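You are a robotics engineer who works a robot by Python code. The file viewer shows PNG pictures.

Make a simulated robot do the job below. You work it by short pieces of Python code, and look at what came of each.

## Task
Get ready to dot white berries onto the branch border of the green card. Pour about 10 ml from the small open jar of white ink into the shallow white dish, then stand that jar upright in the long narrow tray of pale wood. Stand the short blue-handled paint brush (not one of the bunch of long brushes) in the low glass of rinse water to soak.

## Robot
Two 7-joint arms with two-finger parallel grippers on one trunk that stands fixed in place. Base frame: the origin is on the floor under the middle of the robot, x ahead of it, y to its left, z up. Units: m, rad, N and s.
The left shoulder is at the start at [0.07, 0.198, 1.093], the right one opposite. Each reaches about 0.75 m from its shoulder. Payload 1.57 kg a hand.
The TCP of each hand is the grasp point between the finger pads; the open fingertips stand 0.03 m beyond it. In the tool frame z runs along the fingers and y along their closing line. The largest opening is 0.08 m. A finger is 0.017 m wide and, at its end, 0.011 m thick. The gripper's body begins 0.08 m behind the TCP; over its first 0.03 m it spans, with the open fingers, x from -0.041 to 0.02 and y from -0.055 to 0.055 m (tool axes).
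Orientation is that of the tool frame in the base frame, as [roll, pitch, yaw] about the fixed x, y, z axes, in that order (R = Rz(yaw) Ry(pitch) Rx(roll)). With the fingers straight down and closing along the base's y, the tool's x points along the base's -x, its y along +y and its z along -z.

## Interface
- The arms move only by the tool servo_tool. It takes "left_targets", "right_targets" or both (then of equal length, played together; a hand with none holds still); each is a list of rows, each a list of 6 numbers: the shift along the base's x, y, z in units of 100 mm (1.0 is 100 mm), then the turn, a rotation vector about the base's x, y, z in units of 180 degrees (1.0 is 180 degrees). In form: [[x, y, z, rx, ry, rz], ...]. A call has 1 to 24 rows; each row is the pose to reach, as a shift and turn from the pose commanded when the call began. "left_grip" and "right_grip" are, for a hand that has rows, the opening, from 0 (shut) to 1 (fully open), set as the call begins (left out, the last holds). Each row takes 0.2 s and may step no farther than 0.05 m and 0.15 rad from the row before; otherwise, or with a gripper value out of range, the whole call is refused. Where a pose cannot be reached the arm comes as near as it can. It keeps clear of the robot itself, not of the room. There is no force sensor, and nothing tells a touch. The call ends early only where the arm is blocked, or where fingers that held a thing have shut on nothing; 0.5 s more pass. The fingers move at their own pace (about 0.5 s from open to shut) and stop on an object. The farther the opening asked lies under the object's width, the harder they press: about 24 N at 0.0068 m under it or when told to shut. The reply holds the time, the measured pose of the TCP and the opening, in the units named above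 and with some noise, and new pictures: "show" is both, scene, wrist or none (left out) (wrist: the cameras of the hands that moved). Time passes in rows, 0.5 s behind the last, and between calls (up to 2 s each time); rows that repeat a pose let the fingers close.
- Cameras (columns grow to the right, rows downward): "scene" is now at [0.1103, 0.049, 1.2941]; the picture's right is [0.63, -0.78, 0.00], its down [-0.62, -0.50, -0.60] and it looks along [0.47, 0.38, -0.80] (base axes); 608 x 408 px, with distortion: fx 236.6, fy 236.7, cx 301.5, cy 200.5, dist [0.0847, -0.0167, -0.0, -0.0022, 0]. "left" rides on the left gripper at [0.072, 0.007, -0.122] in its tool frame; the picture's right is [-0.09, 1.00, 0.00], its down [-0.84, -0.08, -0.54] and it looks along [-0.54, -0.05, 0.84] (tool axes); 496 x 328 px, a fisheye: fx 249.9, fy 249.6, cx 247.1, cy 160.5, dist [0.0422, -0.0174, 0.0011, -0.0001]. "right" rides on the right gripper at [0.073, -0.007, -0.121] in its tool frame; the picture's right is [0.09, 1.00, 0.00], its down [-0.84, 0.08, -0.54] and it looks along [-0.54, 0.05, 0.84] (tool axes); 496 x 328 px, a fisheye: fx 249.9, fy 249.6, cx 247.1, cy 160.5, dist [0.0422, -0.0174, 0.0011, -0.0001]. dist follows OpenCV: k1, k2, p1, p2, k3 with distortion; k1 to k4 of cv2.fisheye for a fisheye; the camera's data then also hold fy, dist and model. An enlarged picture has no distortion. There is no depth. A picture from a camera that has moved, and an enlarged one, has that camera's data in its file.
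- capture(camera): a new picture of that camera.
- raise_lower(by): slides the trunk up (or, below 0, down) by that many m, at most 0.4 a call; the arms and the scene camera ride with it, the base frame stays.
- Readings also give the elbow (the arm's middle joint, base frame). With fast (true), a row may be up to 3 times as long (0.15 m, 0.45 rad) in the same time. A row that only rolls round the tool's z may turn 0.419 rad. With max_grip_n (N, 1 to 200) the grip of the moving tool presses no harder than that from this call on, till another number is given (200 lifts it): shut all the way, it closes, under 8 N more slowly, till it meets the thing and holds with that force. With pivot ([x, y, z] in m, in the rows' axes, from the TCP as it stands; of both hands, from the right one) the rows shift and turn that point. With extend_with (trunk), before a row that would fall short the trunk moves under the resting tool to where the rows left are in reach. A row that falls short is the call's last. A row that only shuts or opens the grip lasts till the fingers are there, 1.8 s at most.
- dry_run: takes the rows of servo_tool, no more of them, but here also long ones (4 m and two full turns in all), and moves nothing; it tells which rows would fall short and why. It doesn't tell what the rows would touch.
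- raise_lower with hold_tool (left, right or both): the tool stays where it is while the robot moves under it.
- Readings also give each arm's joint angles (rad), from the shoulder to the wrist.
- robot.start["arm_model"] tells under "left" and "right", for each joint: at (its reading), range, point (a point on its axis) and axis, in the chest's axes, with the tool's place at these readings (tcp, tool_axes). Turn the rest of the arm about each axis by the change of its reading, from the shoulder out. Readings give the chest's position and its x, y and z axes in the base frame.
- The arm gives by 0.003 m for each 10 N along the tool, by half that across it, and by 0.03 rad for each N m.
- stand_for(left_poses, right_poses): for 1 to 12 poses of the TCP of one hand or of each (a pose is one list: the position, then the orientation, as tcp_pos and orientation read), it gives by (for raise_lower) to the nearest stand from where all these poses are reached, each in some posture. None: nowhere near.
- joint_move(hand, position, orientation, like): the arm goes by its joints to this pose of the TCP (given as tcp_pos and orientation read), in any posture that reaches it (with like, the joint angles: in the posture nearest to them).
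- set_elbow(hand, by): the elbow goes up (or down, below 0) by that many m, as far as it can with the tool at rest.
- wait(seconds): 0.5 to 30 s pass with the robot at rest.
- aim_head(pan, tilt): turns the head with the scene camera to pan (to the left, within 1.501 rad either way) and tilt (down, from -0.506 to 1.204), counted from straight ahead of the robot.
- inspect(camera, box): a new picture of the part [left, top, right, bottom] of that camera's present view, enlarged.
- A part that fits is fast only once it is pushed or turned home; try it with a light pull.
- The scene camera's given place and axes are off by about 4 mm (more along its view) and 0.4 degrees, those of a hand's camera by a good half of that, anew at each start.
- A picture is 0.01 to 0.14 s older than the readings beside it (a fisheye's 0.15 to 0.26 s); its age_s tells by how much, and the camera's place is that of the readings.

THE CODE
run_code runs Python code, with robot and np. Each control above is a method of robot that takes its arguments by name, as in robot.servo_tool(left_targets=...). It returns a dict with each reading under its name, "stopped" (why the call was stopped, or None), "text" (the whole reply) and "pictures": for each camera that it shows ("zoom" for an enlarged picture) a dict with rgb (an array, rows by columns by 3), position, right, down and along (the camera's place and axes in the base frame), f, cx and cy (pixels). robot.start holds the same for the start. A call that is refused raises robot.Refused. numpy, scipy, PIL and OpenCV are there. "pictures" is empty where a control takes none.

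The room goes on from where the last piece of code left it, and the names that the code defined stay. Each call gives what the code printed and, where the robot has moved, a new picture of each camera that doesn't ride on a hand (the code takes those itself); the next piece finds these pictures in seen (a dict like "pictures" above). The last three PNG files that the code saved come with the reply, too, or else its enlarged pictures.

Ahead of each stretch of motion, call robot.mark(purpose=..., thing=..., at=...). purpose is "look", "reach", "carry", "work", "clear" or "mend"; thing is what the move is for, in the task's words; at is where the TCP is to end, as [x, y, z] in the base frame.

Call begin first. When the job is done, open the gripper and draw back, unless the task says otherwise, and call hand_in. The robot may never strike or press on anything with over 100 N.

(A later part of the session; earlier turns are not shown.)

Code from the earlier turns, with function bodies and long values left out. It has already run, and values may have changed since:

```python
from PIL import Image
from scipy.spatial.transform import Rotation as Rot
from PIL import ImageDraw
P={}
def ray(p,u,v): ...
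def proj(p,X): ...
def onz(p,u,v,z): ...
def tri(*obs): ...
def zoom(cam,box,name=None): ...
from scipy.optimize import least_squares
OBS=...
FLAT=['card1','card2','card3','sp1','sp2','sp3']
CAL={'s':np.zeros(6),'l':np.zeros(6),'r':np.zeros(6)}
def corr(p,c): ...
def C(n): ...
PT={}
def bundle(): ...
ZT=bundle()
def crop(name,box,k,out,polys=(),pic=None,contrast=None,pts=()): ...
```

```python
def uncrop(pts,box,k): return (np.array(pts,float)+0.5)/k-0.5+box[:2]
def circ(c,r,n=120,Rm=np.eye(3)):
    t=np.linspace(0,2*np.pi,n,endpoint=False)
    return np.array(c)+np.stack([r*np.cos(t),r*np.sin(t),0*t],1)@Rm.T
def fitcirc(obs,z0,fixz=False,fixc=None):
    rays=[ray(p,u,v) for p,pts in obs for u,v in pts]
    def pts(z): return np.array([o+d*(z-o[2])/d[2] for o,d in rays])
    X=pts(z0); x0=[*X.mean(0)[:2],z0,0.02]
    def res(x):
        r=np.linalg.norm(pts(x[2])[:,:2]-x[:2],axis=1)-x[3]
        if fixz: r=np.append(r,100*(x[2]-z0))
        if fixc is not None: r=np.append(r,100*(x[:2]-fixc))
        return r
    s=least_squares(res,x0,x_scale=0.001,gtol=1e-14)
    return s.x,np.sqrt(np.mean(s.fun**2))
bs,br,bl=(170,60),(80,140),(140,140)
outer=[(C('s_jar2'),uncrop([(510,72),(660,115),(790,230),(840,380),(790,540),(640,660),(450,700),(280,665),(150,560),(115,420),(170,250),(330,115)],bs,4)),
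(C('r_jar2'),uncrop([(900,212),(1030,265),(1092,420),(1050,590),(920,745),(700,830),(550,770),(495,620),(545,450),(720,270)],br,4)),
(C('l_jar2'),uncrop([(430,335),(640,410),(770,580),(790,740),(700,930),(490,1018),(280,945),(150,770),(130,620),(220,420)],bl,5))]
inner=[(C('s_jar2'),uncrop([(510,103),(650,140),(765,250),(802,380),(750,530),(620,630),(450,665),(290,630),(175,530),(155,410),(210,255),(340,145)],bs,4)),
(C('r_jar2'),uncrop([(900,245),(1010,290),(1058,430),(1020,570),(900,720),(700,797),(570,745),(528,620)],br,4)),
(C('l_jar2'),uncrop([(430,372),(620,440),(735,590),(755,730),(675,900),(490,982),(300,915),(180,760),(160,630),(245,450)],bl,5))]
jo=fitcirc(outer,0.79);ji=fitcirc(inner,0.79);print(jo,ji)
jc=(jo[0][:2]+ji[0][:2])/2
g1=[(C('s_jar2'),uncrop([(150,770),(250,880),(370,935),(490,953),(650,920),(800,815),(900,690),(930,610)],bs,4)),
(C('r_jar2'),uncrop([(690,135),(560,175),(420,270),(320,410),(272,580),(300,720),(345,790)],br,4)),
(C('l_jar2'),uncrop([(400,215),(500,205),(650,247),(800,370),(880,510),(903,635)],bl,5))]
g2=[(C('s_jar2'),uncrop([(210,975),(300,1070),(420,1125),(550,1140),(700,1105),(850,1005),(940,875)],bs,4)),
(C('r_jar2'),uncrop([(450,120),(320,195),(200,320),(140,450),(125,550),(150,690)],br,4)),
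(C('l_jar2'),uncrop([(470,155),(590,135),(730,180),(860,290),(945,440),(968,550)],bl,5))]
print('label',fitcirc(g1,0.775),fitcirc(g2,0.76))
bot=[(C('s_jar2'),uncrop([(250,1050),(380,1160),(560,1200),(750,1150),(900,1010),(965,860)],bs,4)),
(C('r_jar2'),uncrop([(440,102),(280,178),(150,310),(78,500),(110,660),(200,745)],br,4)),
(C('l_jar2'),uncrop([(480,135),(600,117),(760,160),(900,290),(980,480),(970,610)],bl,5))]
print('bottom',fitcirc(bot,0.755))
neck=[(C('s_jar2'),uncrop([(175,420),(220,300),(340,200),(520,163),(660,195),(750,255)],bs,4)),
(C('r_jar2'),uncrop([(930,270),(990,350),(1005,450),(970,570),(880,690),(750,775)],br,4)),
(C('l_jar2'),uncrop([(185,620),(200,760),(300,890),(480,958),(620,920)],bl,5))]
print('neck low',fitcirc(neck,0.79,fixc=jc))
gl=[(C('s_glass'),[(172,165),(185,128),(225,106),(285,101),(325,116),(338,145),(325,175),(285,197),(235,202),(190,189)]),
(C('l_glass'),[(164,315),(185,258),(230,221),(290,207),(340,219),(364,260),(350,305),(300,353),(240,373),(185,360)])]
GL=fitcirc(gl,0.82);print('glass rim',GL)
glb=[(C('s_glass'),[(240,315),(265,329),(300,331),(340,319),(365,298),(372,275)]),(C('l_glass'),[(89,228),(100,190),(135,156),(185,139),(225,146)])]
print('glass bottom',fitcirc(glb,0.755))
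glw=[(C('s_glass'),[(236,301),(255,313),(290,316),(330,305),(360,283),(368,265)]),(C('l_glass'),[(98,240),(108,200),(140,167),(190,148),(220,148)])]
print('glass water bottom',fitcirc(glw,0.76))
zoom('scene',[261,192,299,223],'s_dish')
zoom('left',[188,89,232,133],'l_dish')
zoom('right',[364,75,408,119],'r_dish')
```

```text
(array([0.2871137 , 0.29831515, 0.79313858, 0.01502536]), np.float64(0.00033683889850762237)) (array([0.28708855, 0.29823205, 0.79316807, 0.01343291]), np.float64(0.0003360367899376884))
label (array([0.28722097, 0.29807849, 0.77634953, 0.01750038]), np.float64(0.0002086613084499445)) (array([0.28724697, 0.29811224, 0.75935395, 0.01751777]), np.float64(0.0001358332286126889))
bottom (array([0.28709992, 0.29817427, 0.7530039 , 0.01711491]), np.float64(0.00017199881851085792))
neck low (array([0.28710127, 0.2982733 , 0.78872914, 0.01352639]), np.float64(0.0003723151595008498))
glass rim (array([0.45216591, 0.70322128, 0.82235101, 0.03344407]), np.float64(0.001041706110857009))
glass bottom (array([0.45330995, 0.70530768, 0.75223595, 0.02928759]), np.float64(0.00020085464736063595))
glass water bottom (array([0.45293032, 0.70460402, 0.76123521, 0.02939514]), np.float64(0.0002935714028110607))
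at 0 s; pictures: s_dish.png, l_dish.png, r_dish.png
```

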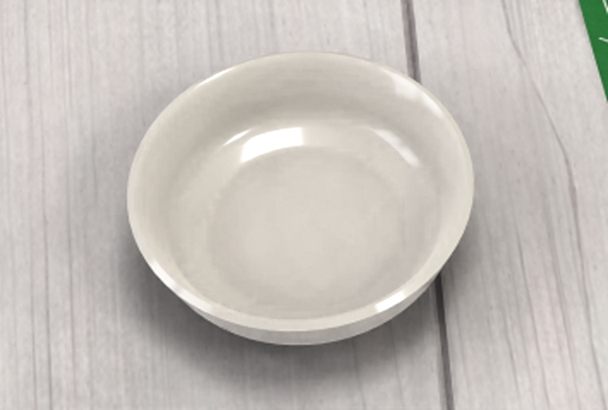

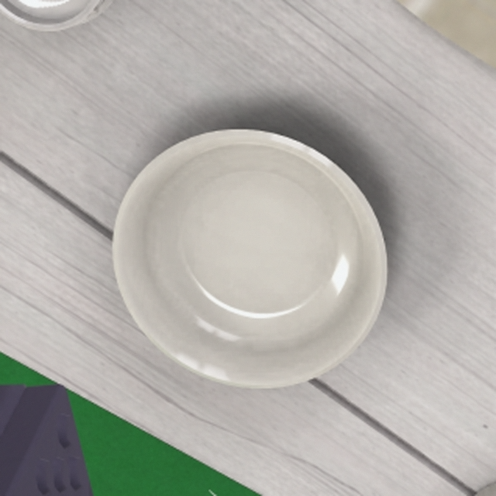

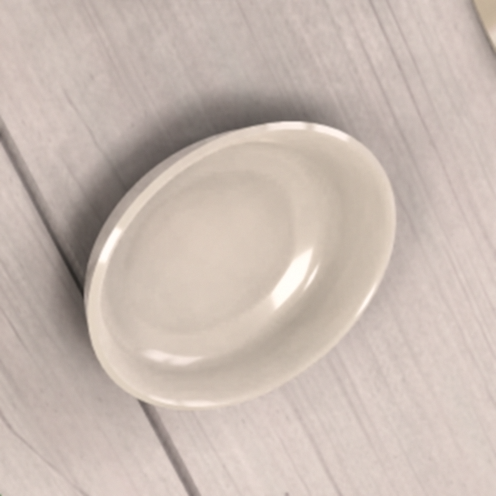

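```python
dish=[(C('s_dish'),[(127,205),(150,130),(215,73),(315,51),(410,78),(462,135),(474,190),(450,262),(380,316),(290,332),(200,310),(145,260)]),
(C('l_dish'),[(112,250),(135,180),(230,129),(320,155),(375,220),(387,275),(350,355),(265,388),(175,360),(128,305)]),
(C('r_dish'),[(84,295),(110,222),(190,148),(290,121),(365,148),(396,220),(370,305),(290,380),(185,409),(110,375)])]
DI=fitcirc(dish,0.77);print('dish',DI)
print('tray near-left',tri((C('s_tray'),70,258),(C('l_tray'),374,66),(C('r_tray'),347,170)))
for n,u,v in [('A',547,224),('B',524,145),('C',68,174),('D',70,258)]: print(n,onz(C('s_tray'),u,v,0.765).round(4))
for n,u,v in [('A',43,362),('B',135,415)]: print(n,onz(C('l_tray'),u,v,0.765).round(4))
# obstacles
print('bottle cap',tri((C('scene'),155,50),(C('left'),494,183)))
print('mug rim c',tri((C('scene'),158.5,106.5),(C('left'),459,120)))
for u,v in [(90,103),(220,100),(335,95),(293,246),(384,238),(567,222),(127,119)]: print((u,v),onz(C('scene'),u,v,ZT).round(3))
o,d=ray(C('s_left'),168,75);print('lamp ray',[ (o+d*t).round(3) for t in (0.6,0.7,0.8,0.9)])
zoom('scene',[296,120,340,152],'s_tray2')
zoom('left',[240,195,290,240],'l_tray2')
zoom('scene',[260,125,298,150],'s_tray3')
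```

```text
dish (array([0.37103854, 0.32965961, 0.77285725, 0.03596839]), np.float64(0.00046718774004791703))
tray near-left (array([0.51680222, 0.54516284, 0.76475506]), [0.0025, 0.0035, 0.0017])
A [0.7016 0.3664 0.765 ]
B [0.7512 0.4151 0.765 ]
C [0.5693 0.598  0.765 ]
D [0.5194 0.5475 0.765 ]
A [0.6995 0.365  0.765 ]
B [0.7497 0.4153 0.765 ]
bottle cap (array([0.46877796, 0.89504467, 0.97137812]), [0.0031, 0.0031])
mug rim c (array([0.3836874 , 0.8491595 , 0.85114608]), [0.0012, 0.0012])
(90, 103) [0.294 1.225 0.752]
(220, 100) [0.63  0.888 0.752]
(335, 95) [0.967 0.545 0.752]
(293, 246) [0.31  0.232 0.752]
(384, 238) [0.475 0.064 0.752]
(567, 222) [ 0.81  -0.27   0.752]
(127, 119) [0.328 1.034 0.752]
lamp ray [array([0.23 , 0.616, 1.142]), array([0.25 , 0.71 , 1.115]), array([0.269, 0.804, 1.089]), array([0.289, 0.899, 1.062])]
at 0 s; pictures: s_tray2.png, l_tray2.png, s_tray3.png
```

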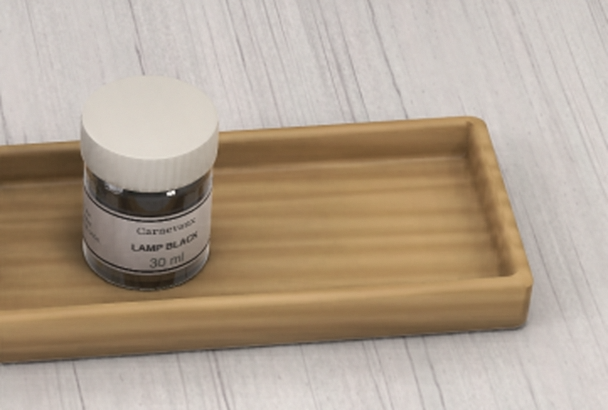

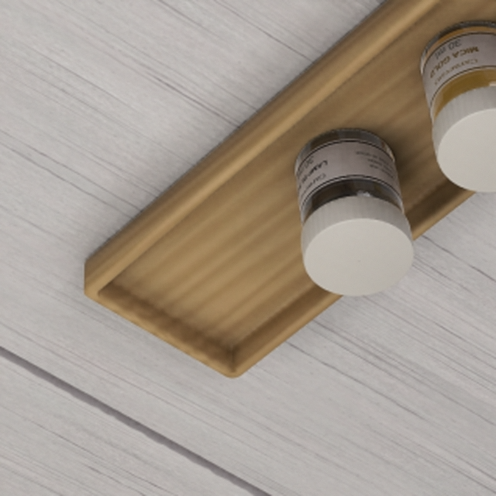

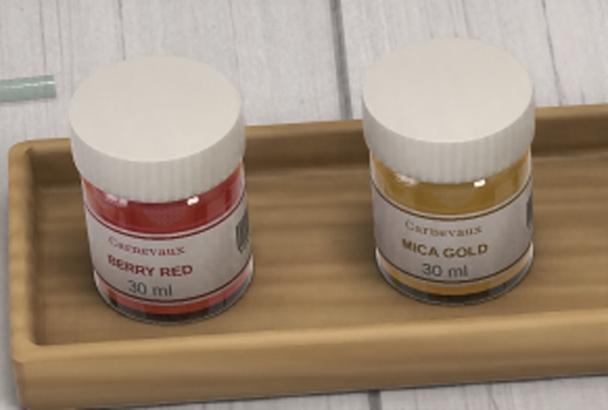

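```python
AM=robot.start['arm_model']['left']
q_at=np.array(AM['at']);QR=np.array(AM['range']);JP=np.array(AM['point']);JA=np.array(AM['axis']);JA/=np.linalg.norm(JA,axis=1)[:,None]
CH=np.array(robot.start['chest position']);CR=np.array(robot.start['chest axes']).T
def fk(q,dz=0):
    Rm=CR.copy();t=CH+[0,0,dz];ps=[];ax=[]
    for i in range(7):
        ps.append(Rm@JP[i]+t);ax.append(Rm@JA[i])
        Ri=Rot.from_rotvec(JA[i]*(q[i]-q_at[i])).as_matrix()
        t=t+Rm@(JP[i]-Ri@JP[i]);Rm=Rm@Ri
    return Rm@np.array(AM['tcp'])+t,Rm@np.array(AM['tool_axes']).T,np.array(ps),np.array(ax)
def ik(p,Rm,q,dz=0,it=60,ns=0.0):
    q=np.array(q,float)
    for _ in range(it):
        x,Rc,ps,ax=fk(q,dz)
        e=np.concatenate([p-x,0.3*Rot.from_matrix(Rm@Rc.T).as_rotvec()])
        if np.linalg.norm(e)<1e-5: break
        J=np.concatenate([np.cross(ax,x-ps).T,0.3*ax.T])
        dq=J.T@np.linalg.solve(J@J.T+1e-5*np.eye(6),e)
        dq*=min(1,0.2/np.abs(dq).max()); q=q+dq
    return q,np.linalg.norm(e)
def tool(az,pitch,top=True):
    az,pitch=np.radians([az,pitch]);h=np.array([np.cos(az),np.sin(az),0]);up=np.array([0,0,1.])
    z=np.sin(pitch)*h-np.cos(pitch)*up;x=(np.cos(pitch)*h+np.sin(pitch)*up)*(1 if top else -1)
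    return np.stack([x,np.cross(z,x),z],1)
def follow(poses,q,dz=0,n=12,pr=True):
    p0,R0,_,_=fk(q,dz);out=[]
    for p1,R1 in poses:
        rv=Rot.from_matrix(R1@R0.T).as_rotvec()
        for s in np.linspace(0,1,n+1)[1:]:
            q,e=ik(p0+s*(p1-p0),Rot.from_rotvec(s*rv).as_matrix()@R0,q,dz)
        p0,R0=np.array(p1),R1;out.append((q,e))
        if pr: print(q.round(2),round(e,4),'elbow',fk(q,dz)[2][3].round(2),'margin',np.minimum(q-QR[:,0],QR[:,1]-q).min().round(2))
    return out
A=np.array
CMD={'p':A(robot.start['left_tcp_pos']),'R':Rot.from_euler('xyz',robot.start['left_orientation']).as_matrix()}
def rows_of(poses):
    return [[*((A(p)-CMD['p'])*10).tolist(),*(Rot.from_matrix(Rm@CMD['R'].T).as_rotvec()/np.pi).tolist()] for p,Rm in poses]
for top in (True,False):
  for az in (-70,-45,-10):
    print(top,az)
    poses=[(A([.25,.33,.88]),tool(az,45,top)),(A([.283,.302,.785]),tool(az,50,top)),(A([.36,.34,.82]),tool(az,50,top)),(A([.36,.34,.83]),tool(az,-25,top)),(A([.36,.34,.83]),tool(az,50,top)),(A([.692,.414,.79]),tool(15,50,top))]
    follow(poses,q_at)
    print(robot.dry_run(left_targets=rows_of(poses))['text'])
```

```text
True -70
[ 0.7   2.31 -1.18  2.23  2.8  -0.98  1.33] 0.0 elbow [-0.02  0.4   1.21] margin 0.06
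[ 0.65  1.92 -1.32  2.06  2.75 -0.77  1.23] 0.0 elbow [0.04 0.44 1.14] margin 0.11
[ 0.69  1.77 -1.12  1.81  2.63 -0.98  1.46] 0.0 elbow [0.06 0.45 1.12] margin 0.23
[ 0.56  1.19 -0.78  2.22  1.04 -2.02  2.76] 0.0 elbow [0.14 0.42 1.01] margin -0.02
[ 0.62  1.79 -1.04  1.82  2.65 -0.99  1.46] 0.0 elbow [0.06 0.45 1.13] margin 0.21
[ 0.9   0.63 -0.95  0.84  0.54 -0.58  3.82] 0.0 elbow [0.25 0.33 0.97] margin -0.82
every row is in reach
True -45
[ 0.8   2.52 -1.32  2.45  2.85 -0.66  1.53] 0.0 elbow [-0.06  0.37  1.23] margin 0.01
[ 0.87  2.08 -1.62  2.29  2.82 -0.39  1.35] 0.0 elbow [-0.01  0.43  1.15] margin 0.05
[ 0.77  1.97 -1.3   2.1   2.7  -0.51  1.66] 0.0 elbow [0.02 0.44 1.15] margin 0.17
[-0.71  2.49  0.21  2.06  1.99 -1.14  3.1 ] 0.0 elbow [0.22 0.34 1.23] margin -0.1
[ 0.81  1.99 -1.31  2.13  2.66 -0.53  1.71] 0.0 elbow [0.02 0.44 1.15] margin 0.2
[-1.53  2.91 -0.04  0.73  3.   -0.01  3.33] 0.0 elbow [0.31 0.26 1.08] margin -0.38
left hand would fall short: row 4 (row 4: joint 2, 7 at its end (1 is at the shoulder); short by 0.001 m and 0.087 rad; another posture of the arm reaches the last pose; with extend_with the robot looks for a place from which the rows are in reach)
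True -10
[ 0.74  2.75 -1.35  2.8   2.86 -0.07  1.94] 0.0 elbow [-0.07  0.32  1.26] margin -0.29
[ 0.84  2.13 -1.76  2.62  2.66  0.39  1.78] 0.0 elbow [-0.02  0.42  1.16] margin -0.11
[ 0.51  2.08 -1.14  2.4   3.13  0.23  1.68] 0.0 elbow [0.03 0.43 1.18] margin -0.26
[-1.02  3.35 -0.44  1.59  3.52 -1.08  2.53] 0.0 elbow [0.29 0.16 1.2 ] margin -0.78
[ 0.58  2.1  -1.17  2.37  3.35  0.17  1.46] 0.0 elbow [0.02 0.43 1.19] margin -0.49
[-1.66  3.04 -0.62  0.46  4.25 -0.28  2.67] 0.0 elbow [0.31 0.24 1.05] margin -1.39
left hand would fall short: row 1, 2, 3, 4, 5 (row 1: joint 2, 4 at its end (1 is at the shoulder); short by 0.086 m and 1.03 rad; another posture of the arm reaches the last pose; with extend_with the robot looks for a place from which the rows are in reach)
False -70
[ 1.54  2.32 -1.65  2.32  2.29 -1.27 -1.38] 0.0 elbow [-0.08  0.4   1.09] margin 0.2
[ 1.58  2.04 -2.05  2.14  2.27 -0.95 -1.57] 0.0 elbow [-0.02  0.43  1.08] margin 0.37
[ 1.7   1.8  -1.98  1.85  2.38 -1.08 -1.51] 0.0 elbow [0.04 0.45 1.08] margin 0.49
[ 1.52  1.31 -1.82  2.23  1.26 -1.77 -0.28] 0.0 elbow [0.16 0.43 1.08] margin 0.24
[ 1.66  1.81 -1.92  1.87  2.38 -1.1  -1.49] 0.0 elbow [0.04 0.45 1.08] margin 0.49
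[ 1.19  0.75 -1.7   0.88  0.72 -0.41  1.1 ] 0.0 elbow [0.26 0.35 1.01] margin 0.85
every row is in reach
False -45
[ 1.58  2.62 -1.71  2.56  2.11 -1.03 -1.05] 0.0 elbow [-0.13  0.35  1.09] margin -0.05
[ 1.64  2.35 -2.19  2.41  1.93 -0.66 -1.16] 0.0 elbow [-0.09  0.39  1.06] margin 0.11
[ 1.79  2.1  -2.09  2.2   2.01 -0.75 -1.02] 0.0 elbow [-0.03  0.43  1.06] margin 0.32
[ 1.56  1.25 -1.81  2.07  1.47 -1.79  0.05] 0.0 elbow [0.17 0.43 1.09] margin 0.21
[ 1.72  2.1  -2.01  2.21  2.05 -0.75 -1.02] 0.0 elbow [-0.03  0.43  1.07] margin 0.3
[ 1.31  0.74 -1.97  0.89  0.75 -0.33  1.28] 0.0 elbow [0.26 0.35 1.03] margin 0.6
left hand would fall short: row 1, 2 (row 1: joint 2, 4 at its end (1 is at the shoulder); short by 0.112 m and 0.506 rad; another posture of the arm reaches the last pose; with extend_with the robot looks for a place from which the rows are in reach)
False -10
[ 1.36  2.91 -1.95  2.92  1.42 -0.51 -0.3 ] 0.0 elbow [-0.16  0.28  1.13] margin -0.41
[ 1.8   2.82 -2.73  2.64  0.61 -0.48 -0.16] 0.0 elbow [-0.15  0.29  1.01] margin -0.26
[ 2.08  2.55 -2.57  2.53  0.74 -0.69  0.04] 0.0 elbow [-0.09  0.35  0.97] margin -0.02
[ 2.18  1.06 -2.52  1.88  1.94 -1.51  0.41] 0.0 elbow [0.19 0.41 1.15] margin 0.04
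[ 2.17  2.64 -2.56  2.56  0.79 -0.82 -0.05] 0.0 elbow [-0.09  0.33  0.95] margin -0.08
[ 3.95  2.72 -3.54  0.77  0.3  -0.67  0.36] 0.0 elbow [0.26 0.29 0.95] margin -0.98
left hand would fall short: row 1, 2, 3, 4 (row 1: joint 2, 4 at its end (1 is at the shoulder); short by 0.151 m and 0.489 rad; another posture of the arm reaches the last pose; with extend_with the robot looks for a place from which the rows are in reach)
at 0 s; pictures: scene
```

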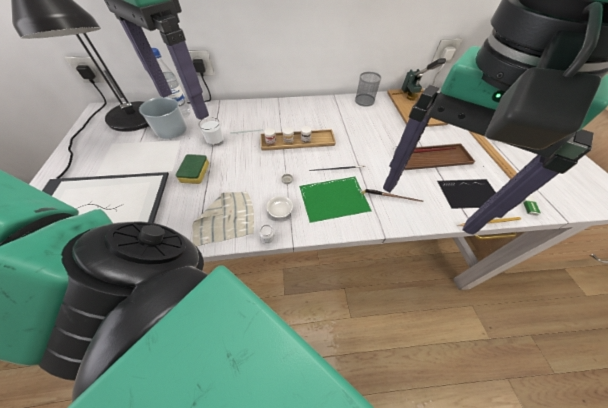

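```python
UP=A([0,0,1.])
def hdir(az): return A([np.cos(np.radians(az)),np.sin(np.radians(az)),0])
# jar interior (mm)
def jargrid(rb=15.7,rn=13.45,zb=3.0,zs=31.0,zn=35.5,H=40.8,d=0.25):
    xs=np.arange(-17,17,d)+d/2;zs_=np.arange(zb,H,d)+d/2
    X,Z=np.meshgrid(xs,zs_);r=np.interp(Z,[0,zs,zn,50],[rb,rb,rn,rn])
    W=2*np.sqrt(np.clip(r*r-X*X,0,None))*d*d/1000
    return X,Z,W,rn,H
def vol_tilt(t,head=0,g=None):
    X,Z,W,rn,H=g or jargrid();t=np.radians(t)
    h=(Z-H)*np.cos(t)-(X-rn)*np.sin(t)
    return W[h<head].sum()
g=jargrid()
print({l:round(g[2][g[1]<l].sum(),1) for l in (26,28,30,32,34,41)})
for t in range(30,91,5): print(t,[round(vol_tilt(t,h,g),1) for h in (0,1,2)])
JAR=A([*jc,ZT]);DISH=DI[0][:3].copy()
GH,GD=0.023,0.017
def grasp_pose(base,az,pit):
    Rm=tool(az,pit);return base+UP*GH-GD*Rm[:,2],Rm
def pour_pose(lip,az,pit,t):
    h=hdir(az);tr=np.radians(t);ax=np.cos(tr)*UP+np.sin(tr)*h;rad=np.cos(tr)*h-np.sin(tr)*UP
    Rm=tool(az,pit-t);return lip-0.015*rad-(0.0408-GH)*ax-GD*Rm[:,2],Rm
for pit in (45,50):
  for az in (-75,-65,-55):
    gp,gR=grasp_pose(JAR,az,pit)
    poses=[(gp-0.08*gR[:,2],gR),(gp,gR),(gp+UP*.035,gR),pour_pose(DISH+UP*.05,az,pit,10),pour_pose(DISH+UP*.038,az,pit,42),pour_pose(DISH+UP*.022,az,pit,72),pour_pose(DISH+UP*.02,az,pit,82),pour_pose(DISH+UP*.06,az,pit,0),grasp_pose(A([.55,.35,.81]),-25,pit),grasp_pose(A([.697,.416,.79]),15,pit),grasp_pose(A([.697,.416,.757]),15,pit)]
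    print(pit,az,robot.dry_run(left_targets=rows_of(poses))['text'])
    if az==-65: follow(poses,q_at)
print(robot.dry_run(left_targets=rows_of(poses)))
```

```text
{26: np.float64(17.8), 28: np.float64(19.4), 30: np.float64(20.9), 32: np.float64(22.4), 34: np.float64(23.8), 41: np.float64(27.8)}
30 [np.float64(22.7), np.float64(23.5), np.float64(24.2)]
35 [np.float64(21.5), np.float64(22.3), np.float64(23.1)]
40 [np.float64(20.1), np.float64(21.0), np.float64(21.8)]
45 [np.float64(18.4), np.float64(19.5), np.float64(20.3)]
50 [np.float64(16.4), np.float64(17.5), np.float64(18.6)]
55 [np.float64(14.1), np.float64(15.2), np.float64(16.4)]
60 [np.float64(11.6), np.float64(12.7), np.float64(13.9)]
65 [np.float64(9.2), np.float64(10.3), np.float64(11.5)]
70 [np.float64(7.1), np.float64(8.1), np.float64(9.2)]
75 [np.float64(5.1), np.float64(6.1), np.float64(7.1)]
80 [np.float64(3.4), np.float64(4.3), np.float64(5.2)]
85 [np.float64(1.9), np.float64(2.7), np.float64(3.5)]
90 [np.float64(0.7), np.float64(1.3), np.float64(2.0)]
45 -75 left hand would fall short: row 10 (row 10: the arm is stretched; short by 0.122 m and 4.294 rad; another posture of the arm reaches the last pose; with extend_with the robot looks for a place from which the rows are in reach)
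45 -65 left hand would fall short: row 10 (row 10: the arm is stretched; short by 0.122 m and 4.294 rad; another posture of the arm reaches the last pose; with extend_with the robot looks for a place from which the rows are in reach)
[ 0.69  2.2  -1.28  2.1   2.79 -0.92  1.28] 0.0 elbow [-0.    0.42  1.19] margin 0.07
[ 0.6   2.   -1.28  2.16  2.69 -0.65  1.36] 0.0 elbow [0.03 0.44 1.16] margin 0.18
[ 0.62  2.11 -1.21  2.23  2.71 -0.71  1.41] 0.0 elbow [0.02 0.43 1.18] margin 0.15
[ 0.44  1.89 -0.86  2.01  2.36 -0.82  1.81] 0.0 elbow [0.06 0.44 1.15] margin 0.5
[ 0.07  1.81 -0.38  2.24  1.6  -1.14  2.61] 0.0 elbow [0.09 0.44 1.14] margin 0.27
[ 0.46  1.04 -0.68  2.12  0.92 -2.13  2.76] 0.0 elbow [0.15 0.41 0.98] margin -0.12
[ 0.56  0.93 -0.84  2.03  0.8  -2.28  2.77] 0.0 elbow [0.17 0.39 0.96] margin -0.27
[-0.45  0.8   0.68  1.98  1.69 -1.58  2.02] 0.0 elbow [0.02 0.39 0.94] margin 0.42
[ 0.1   0.9   0.02  1.83  1.14 -1.08  2.88] 0.0 elbow [0.11 0.39 0.94] margin 0.12
[ 0.85  0.48 -0.43  0.9   0.39 -0.89  3.49] 0.0 elbow [0.26 0.3  0.96] margin -0.48
[ 0.85  0.45 -0.46  0.79  0.39 -0.78  3.48] 0.0 elbow [0.26 0.3  0.96] margin -0.48
45 -55 left hand would fall short: row 7, 9, 10 (row 7: joint 6, 7 at its end (1 is at the shoulder); short by 0.005 m and 0.192 rad; another posture of the arm reaches the last pose; with extend_with the robot looks for a place from which the rows are in reach)
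50 -75 left hand would fall short: row 10 (row 10: the arm is stretched; short by 0.123 m and 4.328 rad; another posture of the arm reaches the last pose; with extend_with the robot looks for a place from which the rows are in reach)
50 -65 left hand would fall short: row 10 (row 10: the arm is stretched; short by 0.123 m and 4.328 rad; another posture of the arm reaches the last pose; with extend_with the robot looks for a place from which the rows are in reach)
[ 0.71  2.14 -1.35  1.99  2.88 -0.99  1.16] 0.0 elbow [0.   0.42 1.18] margin -0.02
[ 0.65  1.96 -1.35  2.07  2.82 -0.73  1.2 ] 0.0 elbow [0.03 0.44 1.15] margin 0.04
[ 0.66  2.07 -1.28  2.15  2.83 -0.77  1.27] 0.0 elbow [0.02 0.43 1.17] margin 0.03
[ 0.52  1.87 -0.95  1.94  2.48 -0.85  1.68] 0.0 elbow [0.06 0.44 1.15] margin 0.38
[ 0.19  1.85 -0.52  2.23  1.69 -1.04  2.52] 0.0 elbow [0.08 0.44 1.15] margin 0.29
[ 0.4   1.11 -0.6   2.16  0.99 -2.04  2.75] 0.0 elbow [0.14 0.42 0.99] margin -0.03
[ 0.52  0.98 -0.76  2.08  0.86 -2.21  2.77] 0.0 elbow [0.16 0.4  0.97] margin -0.2
[ 0.55  1.83 -1.02  1.8   2.73 -0.94  1.43] 0.0 elbow [0.06 0.45 1.14] margin 0.13
[ 0.42  1.46 -0.72  1.86  1.5  -0.45  3.  ] 0.0 elbow [0.11 0.44 1.06] margin 0.0
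[ 0.83  0.68 -0.78  1.03  0.49 -0.73  3.78] 0.0 elbow [0.24 0.34 0.97] margin -0.78
[ 0.82  0.62 -0.8   0.92  0.46 -0.63  3.79] 0.0 elbow [0.24 0.33 0.96] margin -0.78
50 -55 left hand would fall short: row 7, 10 (row 7: joint 6, 7 at its end (1 is at the shoulder); short by 0.003 m and 0.087 rad; another posture of the arm reaches the last pose; with extend_with the robot looks for a place from which the rows are in reach)
{'stopped': None, 'text': 'left hand would fall short: row 7, 10 (row 7: joint 6, 7 at its end (1 is at the shoulder); short by 0.003 m and 0.087 rad; another posture of the arm reaches the last pose; with extend_with the robot looks for a place from which the rows are in reach)', 'left hand would fall short': 'row 7, 10 (row 7: joint 6, 7 at its end (1 is at the shoulder); short by 0.003 m and 0.087 rad; another posture of the arm reaches the last pose; with extend_with the robot looks for a place from which the rows are in reach)', 'pictures': {}}
at 0 s; pictures: scene
```

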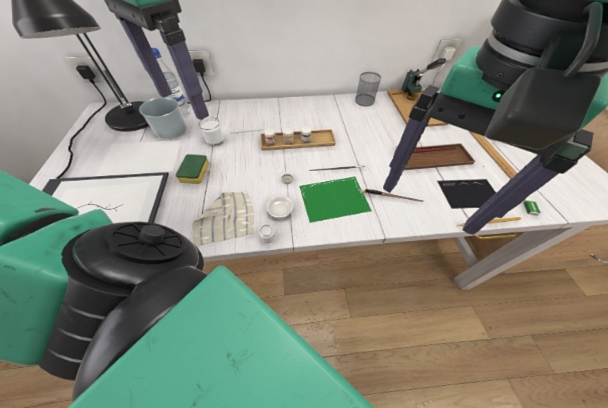

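```python
for pit in (50,55,60):
  az=-65
  for azt in (-20,-10,0,10):
    gp,gR=grasp_pose(JAR,az,pit)
    poses=[(gp-0.08*gR[:,2],gR),(gp,gR),(gp+UP*.035,gR),pour_pose(DISH+UP*.05,az,pit,10),pour_pose(DISH+UP*.038,az,pit,42),pour_pose(DISH+UP*.025,az,pit,70),pour_pose(DISH+UP*.06,az,pit,0),grasp_pose(A([.55,.37,.80]),(az+azt)/2,pit),grasp_pose(A([.697,.416,.785]),azt,pit),grasp_pose(A([.697,.416,.757]),azt,pit)]
    p,Rm=poses[-1];w=p-0.21*Rm[:,2]
    print(pit,azt,np.linalg.norm(w-[.07,.198,1.093]).round(3),robot.dry_run(left_targets=rows_of(poses))['text'][:130])
    print('   ',follow(poses,q_at,pr=False)[-1][0].round(2))
```

```text
50 -20 0.566 left hand would fall short: row 9, 10 (row 9: the arm is stretched; short by 0.014 m and 0.035 rad; the last pose is in reach with
    [ 1.11  0.58 -0.71  0.43  1.57 -0.83  2.19]
50 -10 0.545 every row is in reach
    [ 1.06  0.67 -0.95  0.63  1.52 -0.61  2.61]
50 0 0.53 every row is in reach
    [ 0.94  0.74 -0.99  0.89  1.05 -0.51  3.25]
50 10 0.52 left hand would fall short: row 9 (row 9: the arm is stretched; short by 0.123 m and 4.52 rad; another posture of the arm reaches 
    [ 0.85  0.68 -0.89  0.93  0.64 -0.57  3.67]
55 -20 0.563 left hand would fall short: row 9, 10 (row 9: the arm is stretched; short by 0.009 m and 0.017 rad; the last pose is in reach with
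    [ 1.01  0.6  -0.56  0.52  1.56 -0.8   2.13]
55 -10 0.541 every row is in reach
    [ 1.04  0.75 -1.06  0.73  1.69 -0.47  2.57]
55 0 0.525 every row is in reach
    [ 0.92  0.8  -1.11  0.95  1.   -0.34  3.41]
55 10 0.515 left hand would fall short: row 9 (row 9: the arm is stretched; short by 0.123 m and 4.59 rad; another posture of the arm reaches 
    [ 0.79  0.71 -0.89  0.96  0.48 -0.46  3.83]
60 -20 0.563 left hand would fall short: row 9, 10 (row 9: the arm is stretched; short by 0.008 m and 0.017 rad; the last pose is in reach with
    [ 0.97  0.58 -0.38  0.5   1.57 -0.8   1.99]
60 -10 0.54 every row is in reach
    [ 1.04  0.78 -1.15  0.74  1.96 -0.37  2.38]
60 0 0.522 every row is in reach
    [ 0.87  0.82 -1.16  0.95  0.81 -0.18  3.64]
60 10 0.511 left hand would fall short: row 9 (row 9: the arm is stretched; short by 0.124 m and 4.66 rad; another posture of the arm reaches 
    [ 0.69  0.67 -0.76  0.95  0.28 -0.36  3.9 ]
at 0 s; pictures: scene
```

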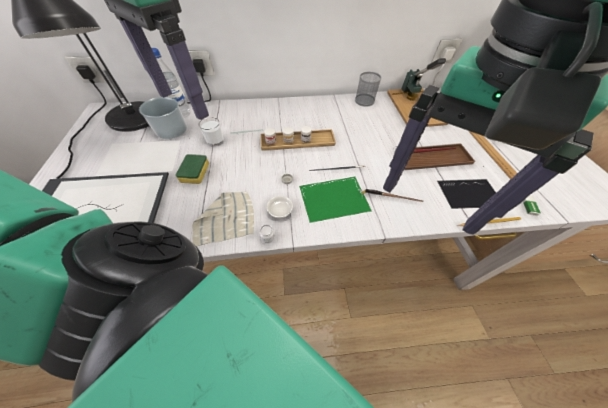

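```python
GH,GD=0.025,0.018
for low in (0,0.08):
 for pit in (42,46):
  az=-65
  for azt in (-8,-4,0,4):
    gp,gR=grasp_pose(JAR,az,pit)
    poses=[(gp-0.08*gR[:,2],gR),(gp,gR),(gp+UP*.035,gR),pour_pose(DISH+UP*.05,az,pit,10),pour_pose(DISH+UP*.038,az,pit,42),pour_pose(DISH+UP*.025,az,pit,66),pour_pose(DISH+UP*.06,az,pit,0),grasp_pose(A([.55,.36,.80]),(az+azt)/2,pit),grasp_pose(A([.704,.413,.785]),azt,pit),grasp_pose(A([.704,.413,.757]),azt,pit)]
    poses=[(p+UP*low,Rm) for p,Rm in poses]
    p,Rm=poses[-1];w=p-0.21*Rm[:,2]
    print(low,pit,azt,np.linalg.norm(w-[.07,.198,1.093]).round(3),follow(poses,q_at,pr=False)[-1][0].round(2),robot.dry_run(left_targets=rows_of(poses))['text'][:130])
hl=[(C('s_jar2'),uncrop([(265,305),(350,232),(445,198)],bs,4)),(C('r_jar2'),uncrop([(982,430),(970,510),(935,595)],br,4)),(C('l_jar2'),uncrop([(245,510),(240,650),(330,820),(450,880),(620,845)],bl,5))]
print(fitcirc(hl,0.79,fixc=jc))
```

```text
0 42 -8 0.556 [ 1.25  0.49 -1.16  0.32  1.61 -0.72  2.6 ] left hand would fall short: row 10 (row 10: the arm is stretched; short by 0.024 m and 0.0 rad; the last pose is in reach with the
0 42 -4 0.551 [ 1.24  0.54 -1.28  0.42  1.57 -0.66  2.81] every row is in reach
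0 42 0 0.546 [ 1.11  0.53 -0.88  0.54  1.1  -0.72  3.  ] every row is in reach
0 42 4 0.542 [ 1.06  0.55 -0.88  0.64  0.97 -0.72  3.19] left hand would fall short: row 9, 10 (row 9: the arm is stretched; short by 0.127 m and 4.52 rad; another posture of the arm reac
0 46 -8 0.55 [ 1.19  0.57 -1.1   0.46  1.56 -0.65  2.64] every row is in reach
0 46 -4 0.544 [ 1.06  0.61 -0.91  0.64  1.22 -0.65  2.91] every row is in reach
0 46 0 0.539 [ 1.01  0.63 -0.91  0.74  1.07 -0.63  3.12] every row is in reach
0 46 4 0.535 [ 0.98  0.63 -0.9   0.79  0.92 -0.64  3.3 ] left hand would fall short: row 9 (row 9: the arm is stretched; short by 0.128 m and 4.538 rad; another posture of the arm reaches
0.08 42 -8 0.541 [ 1.17  0.6  -0.66  0.68  1.05 -0.98  2.83] every row is in reach
0.08 42 -4 0.536 [ 1.12  0.62 -0.67  0.78  0.97 -0.97  2.99] every row is in reach
0.08 42 0 0.531 [-1.33  2.53  0.66  0.83  2.32 -0.46  3.09] every row is in reach
0.08 42 4 0.527 [-1.29  2.55  0.56  0.91  2.22 -0.4   3.31] left hand would fall short: row 9 (row 9: the arm is stretched; short by 0.126 m and 4.416 rad; another posture of the arm reaches
0.08 46 -8 0.533 [ 1.06  0.67 -0.66  0.84  1.07 -0.91  2.89] every row is in reach
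0.08 46 -4 0.527 [ 1.02  0.68 -0.65  0.91  0.98 -0.9   3.04] every row is in reach
0.08 46 0 0.522 [ 0.99  0.68 -0.65  0.96  0.88 -0.9   3.18] every row is in reach
0.08 46 4 0.518 [ 0.97  0.67 -0.66  1.    0.79 -0.9   3.31] left hand would fall short: row 9 (row 9: the arm is stretched; short by 0.126 m and 4.468 rad; another posture of the arm reaches
(array([0.28710091, 0.29827363, 0.79137492, 0.01038996]), np.float64(0.0004057532649412799))
at 0 s; pictures: scene
```

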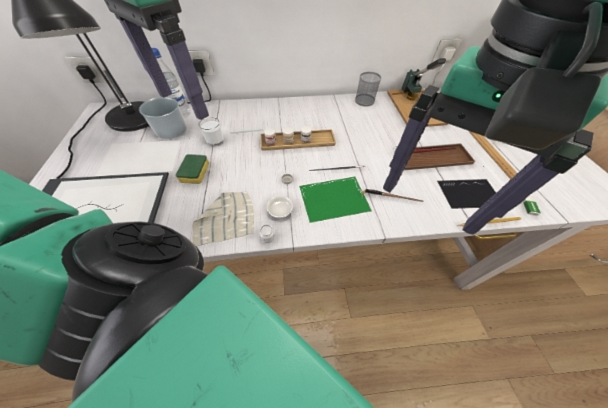

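```python
GLC=A([.4527,.7043,0.])
bt,be=PT['btip'].copy(),PT['bend'].copy();bt[2]=be[2]=ZT+.003
b=(bt-be)/np.linalg.norm(bt-be);baz=np.degrees(np.arctan2(b[1],b[0]));print(baz,np.linalg.norm(bt-be))
def brush_place(psi,rho,a,s=0.12,lean=43):
    u=np.sin(np.radians(lean))*hdir(psi)+np.cos(np.radians(lean))*UP
    tip=GLC+UP*0.762-0.026*hdir(psi)
    Rm=Rot.from_rotvec(u*np.radians(rho)).as_matrix()@tool(psi-180,a-(90-lean))
    return tip+s*u-0.027*Rm[:,2],Rm
low=0.09
for a in (0,12):
    Rm=tool(baz,a);p=bt-0.12*b-0.027*Rm[:,2]
    q0=follow([(p,Rm)],[1.02,0.68,-0.65,0.91,0.98,-0.9,3.0],dz=-low)[-1][0]
    for psi in (0,30,53,75,100,130,160,190):
        for rho in (-60,-30,0,30,60):
            p2,R2=brush_place(psi,rho,a);w=p2-0.21*R2[:,2];d=np.linalg.norm(w-[.07,.198,1.093-low])
            if d<0.535:
                q=follow([(p2,R2)],q0,dz=-low,pr=False)[-1][0]
                print(a,psi,rho,d.round(3),q.round(2),'cam',(p2+R2@[.072,0,-.122]).round(3),'rot',np.degrees(Rot.from_matrix(R2@Rm.T).magnitude()).round())
```

```text
-46.17345792778933 0.18450122565232294
[ 1.3   0.49 -0.96  0.84  1.07 -1.75  2.56] 0.0 elbow [0.3  0.3  0.96] margin 0.26
0 0 30 0.483 [ 1.08  1.58 -1.24  1.35  0.98 -0.62  0.37] cam [0.365 0.63  0.885] rot 128.0
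0 0 60 0.469 [ 1.24  1.38 -1.61  1.32  0.23 -1.02  1.11] cam [0.405 0.575 0.848] rot 121.0
0 30 0 0.528 [ 1.13  1.39 -0.97  0.94  1.36 -0.84  0.06] cam [0.364 0.653 0.899] rot 111.0
0 30 30 0.507 [ 1.28  1.29 -1.38  1.08  0.65 -1.02  0.86] cam [0.414 0.596 0.885] rot 102.0
0 53 0 0.517 [ 1.16  1.37 -1.12  1.03  0.96 -0.91  0.75] cam [0.391 0.623 0.899] rot 91.0
0 75 -30 0.508 [ 0.86  1.61 -1.01  1.17  1.33 -0.54  0.84] cam [0.358 0.639 0.885] rot 88.0
0 75 0 0.528 [ 1.29  1.21 -1.24  0.86  0.73 -1.12  1.12] cam [0.426 0.606 0.899] rot 74.0
0 100 -60 0.483 [ 2.02  1.82 -2.32  1.1  -0.18  0.1   2.45] cam [0.334 0.635 0.848] rot 91.0
0 100 -30 0.484 [ 0.9   1.59 -1.11  1.31  0.75 -0.84  1.66] cam [0.395 0.605 0.885] rot 70.0
0 130 -60 0.434 [ 0.7   1.78 -1.29  1.53  0.14 -0.75  2.7 ] cam [0.385 0.585 0.848] rot 76.0
0 130 -30 0.503 [ 1.13  1.31 -1.2   1.11  0.55 -1.36  1.97] cam [0.452 0.589 0.885] rot 56.0
0 160 -60 0.462 [ 0.94  1.42 -1.26  1.38  0.3  -1.46  2.56] cam [0.453 0.567 0.848] rot 70.0
[ 1.14  0.69 -0.82  1.14  1.17 -1.65  2.61] 0.0 elbow [0.26 0.34 0.93] margin 0.36
12 0 30 0.509 [ 1.19  1.38 -1.11  1.14  1.04 -0.99  0.14] cam [0.38  0.624 0.916] rot 128.0
12 0 60 0.495 [ 1.31  1.24 -1.52  1.16  0.47 -1.18  0.86] cam [0.423 0.565 0.876] rot 121.0
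12 100 -60 0.512 [ 0.9   1.71 -1.1   1.1   2.14 -0.41  0.29] cam [0.321 0.651 0.876] rot 91.0
12 100 -30 0.512 [ 0.95  1.47 -0.88  1.1   1.04 -0.98  1.2 ] cam [0.386 0.619 0.916] rot 70.0
12 130 -60 0.444 [ 0.66  1.87 -1.22  1.53  0.44 -0.5   2.46] cam [0.365 0.592 0.876] rot 76.0
12 130 -30 0.51 [ 1.11  1.33 -1.01  1.07  0.72 -1.33  1.77] cam [0.438 0.597 0.916] rot 56.0
12 160 -60 0.446 [ 0.79  1.58 -1.08  1.52  0.48 -1.3   2.5 ] cam [0.433 0.563 0.876] rot 70.0
12 190 -60 0.516 [ 1.2   1.07 -1.27  0.93  0.42 -1.74  2.56] cam [0.506 0.572 0.876] rot 75.0
at 0 s; pictures: none, as the robot has not moved
```

```python
from scipy.interpolate import CubicSpline, PchipInterpolator
def path(way,vmax=0.035,wmax=0.125,n=None,ease=0.3,start=None):
    p0,R0=start or (CMD['p'],CMD['R'])
    ps=[p0]+[A(w[0]) for w in way];Rs=[R0]+[w[1] for w in way]
    Rref=Rs[-1]
    Y=np.array([np.concatenate([p,Rot.from_matrix(Rm@Rref.T).as_rotvec()]) for p,Rm in zip(ps,Rs)])
    def ln(Y): return np.concatenate([[0],np.cumsum(((np.linalg.norm(np.diff(Y[:,:3],axis=0),axis=1)/vmax)**4+(np.linalg.norm(np.diff(Y[:,3:],axis=0),axis=1)/wmax)**4)**.25)])
    t=ln(Y);f=PchipInterpolator(t,Y);tt=np.linspace(0,t[-1],400);s=ln(f(tt))
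    n=n or max(2,int(np.ceil(s[-1]/(1-ease))))
    u=np.linspace(0,1,1001);v=np.minimum(1,np.minimum(u,1-u)/ease);S=np.cumsum(v);S/=S[-1]
    Z=f(np.interp(np.interp(np.arange(1,n+1)/n,u,S)*s[-1],s,tt))
    return [(z[:3],Rot.from_rotvec(z[3:]).as_matrix()@Rref) for z in Z]
LAST={}
def meas(r): return A(r['left_tcp_pos']),Rot.from_euler('xyz',r['left_orientation']).as_matrix()
def go(poses,grip=None,check=True,**kw):
    rows=rows_of(poses);assert len(rows)<=24,len(rows)
    if check:
        t=robot.dry_run(left_targets=rows)['text']
        assert t.startswith('every row'),t
    if grip is not None: kw['left_grip']=grip/0.08
    r=robot.servo_tool(left_targets=rows,**kw)
    CMD['p'],CMD['R']=A(poses[-1][0]),poses[-1][1]
    p,Rm=meas(r);LAST['r']=r
    print(len(rows),'rows stopped',r['stopped'],'t',r['t'],'tcp',p,'err mm',((p-CMD['p'])*1000).round(1),'rot',Rot.from_matrix(Rm@CMD['R'].T).as_rotvec().round(4),'grip',r['left_grip_width'],'q',r['left_joint angles'],'chest',r['chest position'])
    if r['stopped']: print(r['text'])
    return r
AZ,PIT=-65,44
gp,gR=grasp_pose(JAR,AZ,PIT)
pre=gp-0.07*gR[:,2]
robot.mark(purpose='reach',thing='small open jar of white ink',at=gp.tolist())
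r=robot.raise_lower(by=-0.09);print(r['text'])
CMD['p'],CMD['R']=meas(r)
r=go(path([(pre,gR)],wmax=0.135,ease=0.2),grip=0.056)
print(r['text'])
P['l1']=robot.capture(camera='left')['pictures']['left']
Image.fromarray(P['l1']['rgb']).resize((1488,984),Image.LANCZOS).save('left.png')
print(proj(C('l1'),[JAR+UP*.02,DISH]))
```

```text
t: 1.7
left_tcp_pos: [0.2704, 0.4127, 1.0239]
left_orientation: [3.141, -0.002, -3.14]
left_grip_width: 0.08
left_joint angles: [0.782, 2.135, -0.182, 2.012, 2.262, -1.948, 0.3]
left_elbow: [-0.0014, 0.4113, 1.1159]
right_tcp_pos: [0.328, 0.0373, 1.0161]
right_orientation: [-3.139, 0.0, -3.14]
right_grip_width: 0.08
right_joint angles: [2.217, 0.298, -1.381, 1.794, 2.271, -1.763, 1.627]
right_elbow: [0.2651, -0.2471, 1.1521]
trunk travel left (down, up): [-0.576, 0.364]
chest position: [0.001, 0.0019, 1.0026]
chest axes: [[1.0, 0.0, -0.0013], [0.0, 1.0, -0.0012], [0.0013, 0.0012, 1.0]]
head pan, tilt: [0.681, 0.922]
20 rows stopped None t 6.5 tcp [0.2599 0.353  0.8418] err mm [-1.4 -0.7  1.1] rot [ 0.0037  0.0038 -0.0003] grip 0.0559 q [1.133, 2.363, -1.241, 2.251, 2.588, -1.196, 1.702] chest [0.0009, 0.0021, 1.0031]
t: 6.5
left_tcp_pos: [0.2599, 0.353, 0.8418]
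left_orientation: [3.139, -0.763, -1.133]
left_grip_width: 0.0559
left_joint angles: [1.133, 2.363, -1.241, 2.251, 2.588, -1.196, 1.702]
left_elbow: [-0.0701, 0.3928, 1.0795]
right_tcp_pos: [0.3296, 0.0358, 1.0158]
right_orientation: [-3.139, 0.0, -3.14]
right_grip_width: 0.08
right_joint angles: [2.213, 0.298, -1.382, 1.794, 2.269, -1.761, 1.625]
right_elbow: [0.2651, -0.2471, 1.1521]
left joints allow a turn about the tool's z of: [5.236, -1.396]
trunk travel left (down, up): [-0.576, 0.364]
chest position: [0.0009, 0.0021, 1.0031]
chest axes: [[1.0, 0.0, -0.0012], [0.0, 1.0, -0.0014], [0.0012, 0.0014, 1.0]]
head pan, tilt: [0.681, 0.922]
[[244.41284978 106.76986434]
 [151.48804861 110.29830958]]
at 7 s; pictures: scene, left.png
```

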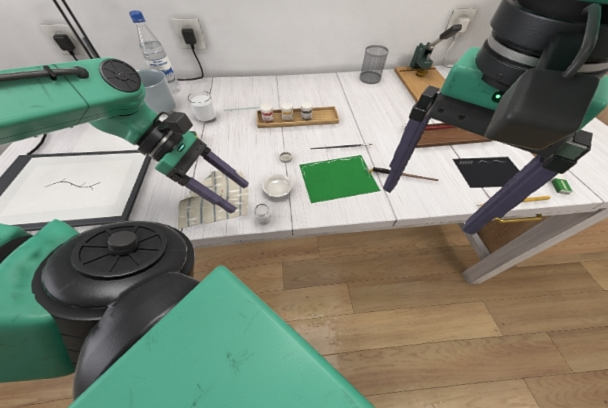

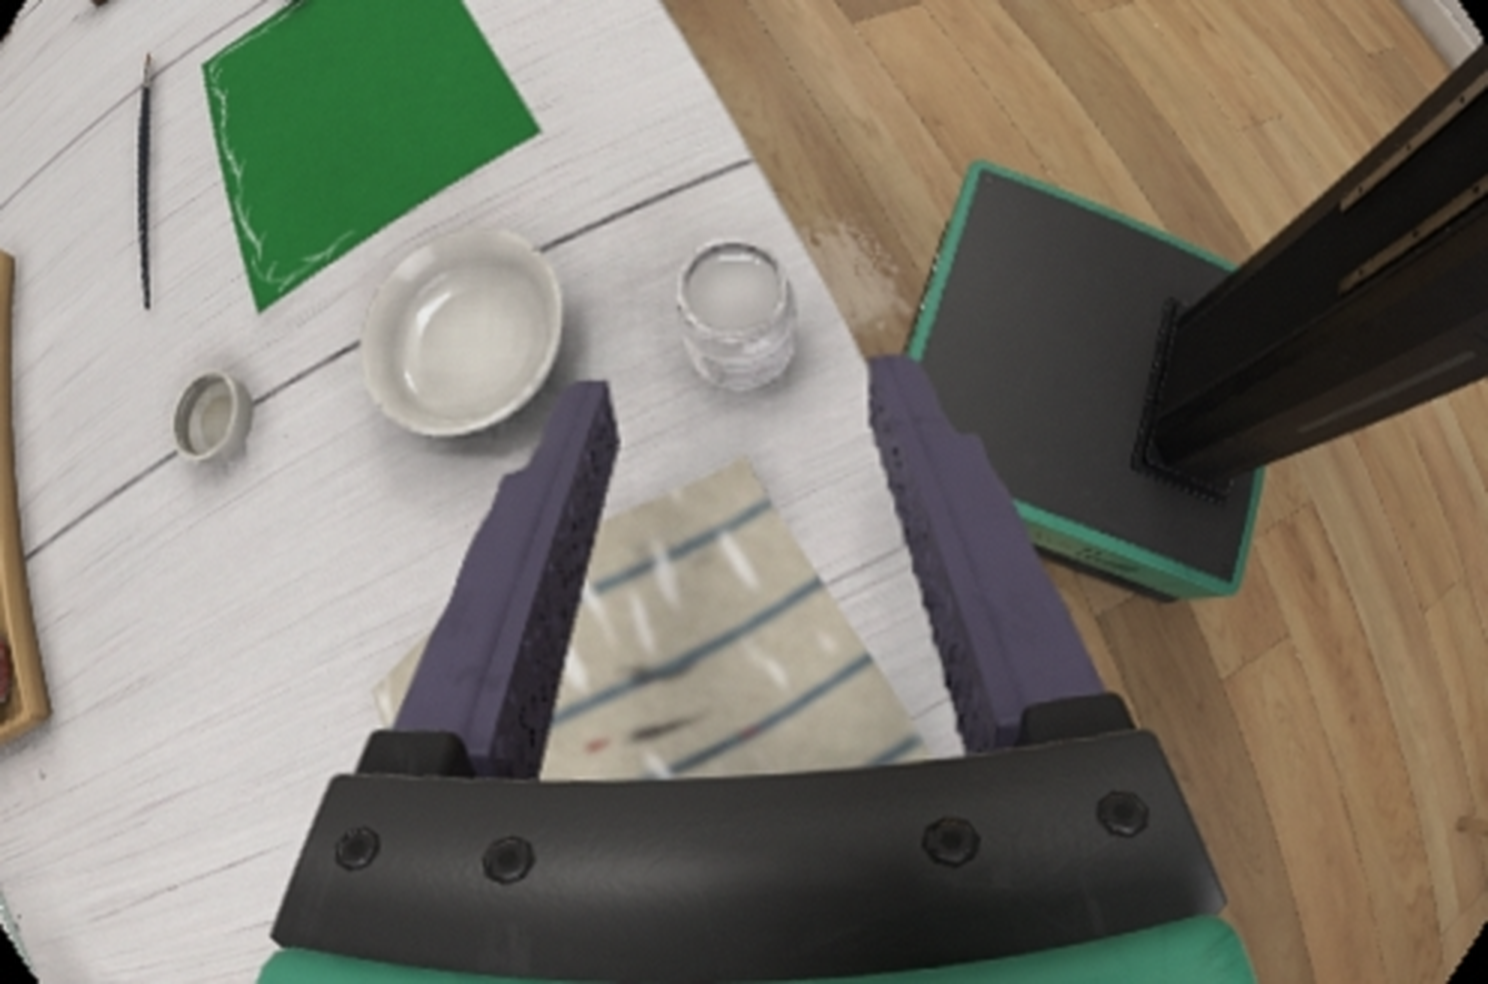

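```python
zoom('left',[215,74,277,136],'l1_jar')
zoom('left',[40,10,190,160],'l1_card')
zoom('left',[160,30,300,170],'l1_mid')
for k in ['card1','card2','card3','bend','btip','bfer']: print(k,proj(C('l1_card'),PT[k]).round(1))
for k in ['card2','cloth']: print(k,proj(C('l1_mid'),PT[k]).round(1))
for n in ['l1','l1_jar','l1_card','l1_mid']: print(P[n]['position'],P[n]['along'],P[n]['f'])
```

```text
card1 [[245.7 347.2]]
card2 [[466.3 225.5]]
card3 [[139.1 110.7]]
bend [[123.6 332.2]]
btip [[61.3 75.8]]
bfer [[ 71.8 118.3]]
card2 [[81.5 70. ]]
cloth [[312.1 442.3]]
[0.2397 0.378  0.9806] [ 0.1251 -0.1517 -0.9805] 249.9
[0.2397 0.378  0.9806] [ 0.1251 -0.1517 -0.9805] 1850.3
[0.2397 0.378  0.9806] [ 0.1251 -0.1517 -0.9805] 484.1
[0.2397 0.378  0.9806] [ 0.1251 -0.1517 -0.9805] 783.3
at 7 s; pictures: l1_jar.png, l1_card.png, l1_mid.png
```

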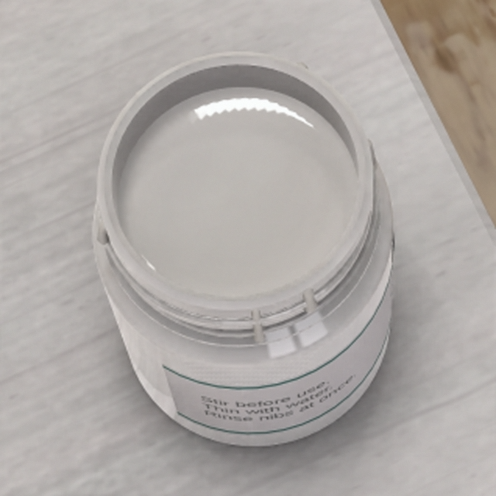

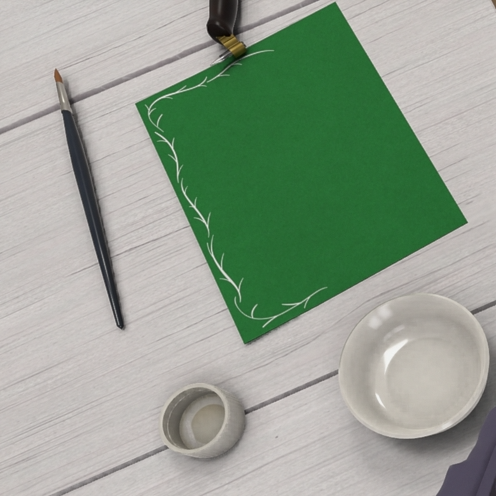

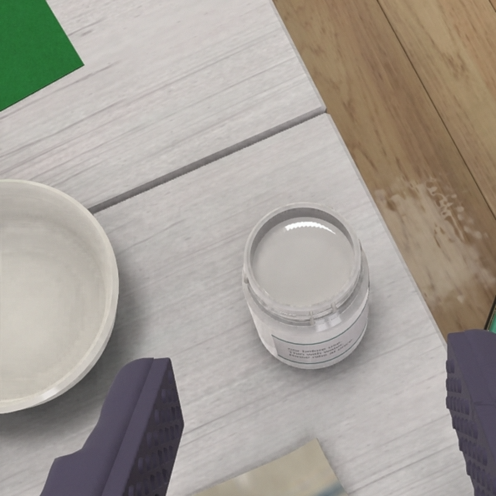

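```python
def zoom_at(cam,X,half,name):
    p=corr(robot.capture(camera=cam)['pictures'][cam],CAL[cam[0]]);u,v=proj(p,X)[0]
    H,W=p['rgb'].shape[:2]
    return zoom(cam,[max(0,u-half),max(0,v-half),min(W,u+half),min(H,v+half)],name)
zoom_at('scene',JAR+UP*.02,14,'s1_jar')
zoom_at('right',JAR+UP*.02,18,'r1_jar')
zoom('scene',[190,140,390,235],'s1_mid')
for k in ['card1','card2','card3','bend','btip','cloth']: print(k,proj(C('s1_mid'),PT[k]).round(1))
```

```text
card1 [[329.3 134. ]]
card2 [[366.  252.4]]
card3 [[519.9 104.3]]
bend [[363.9  85.6]]
btip [[556.1  71.7]]
cloth [[170.7 287.2]]
at 7 s; pictures: s1_jar.png, r1_jar.png, s1_mid.png
```

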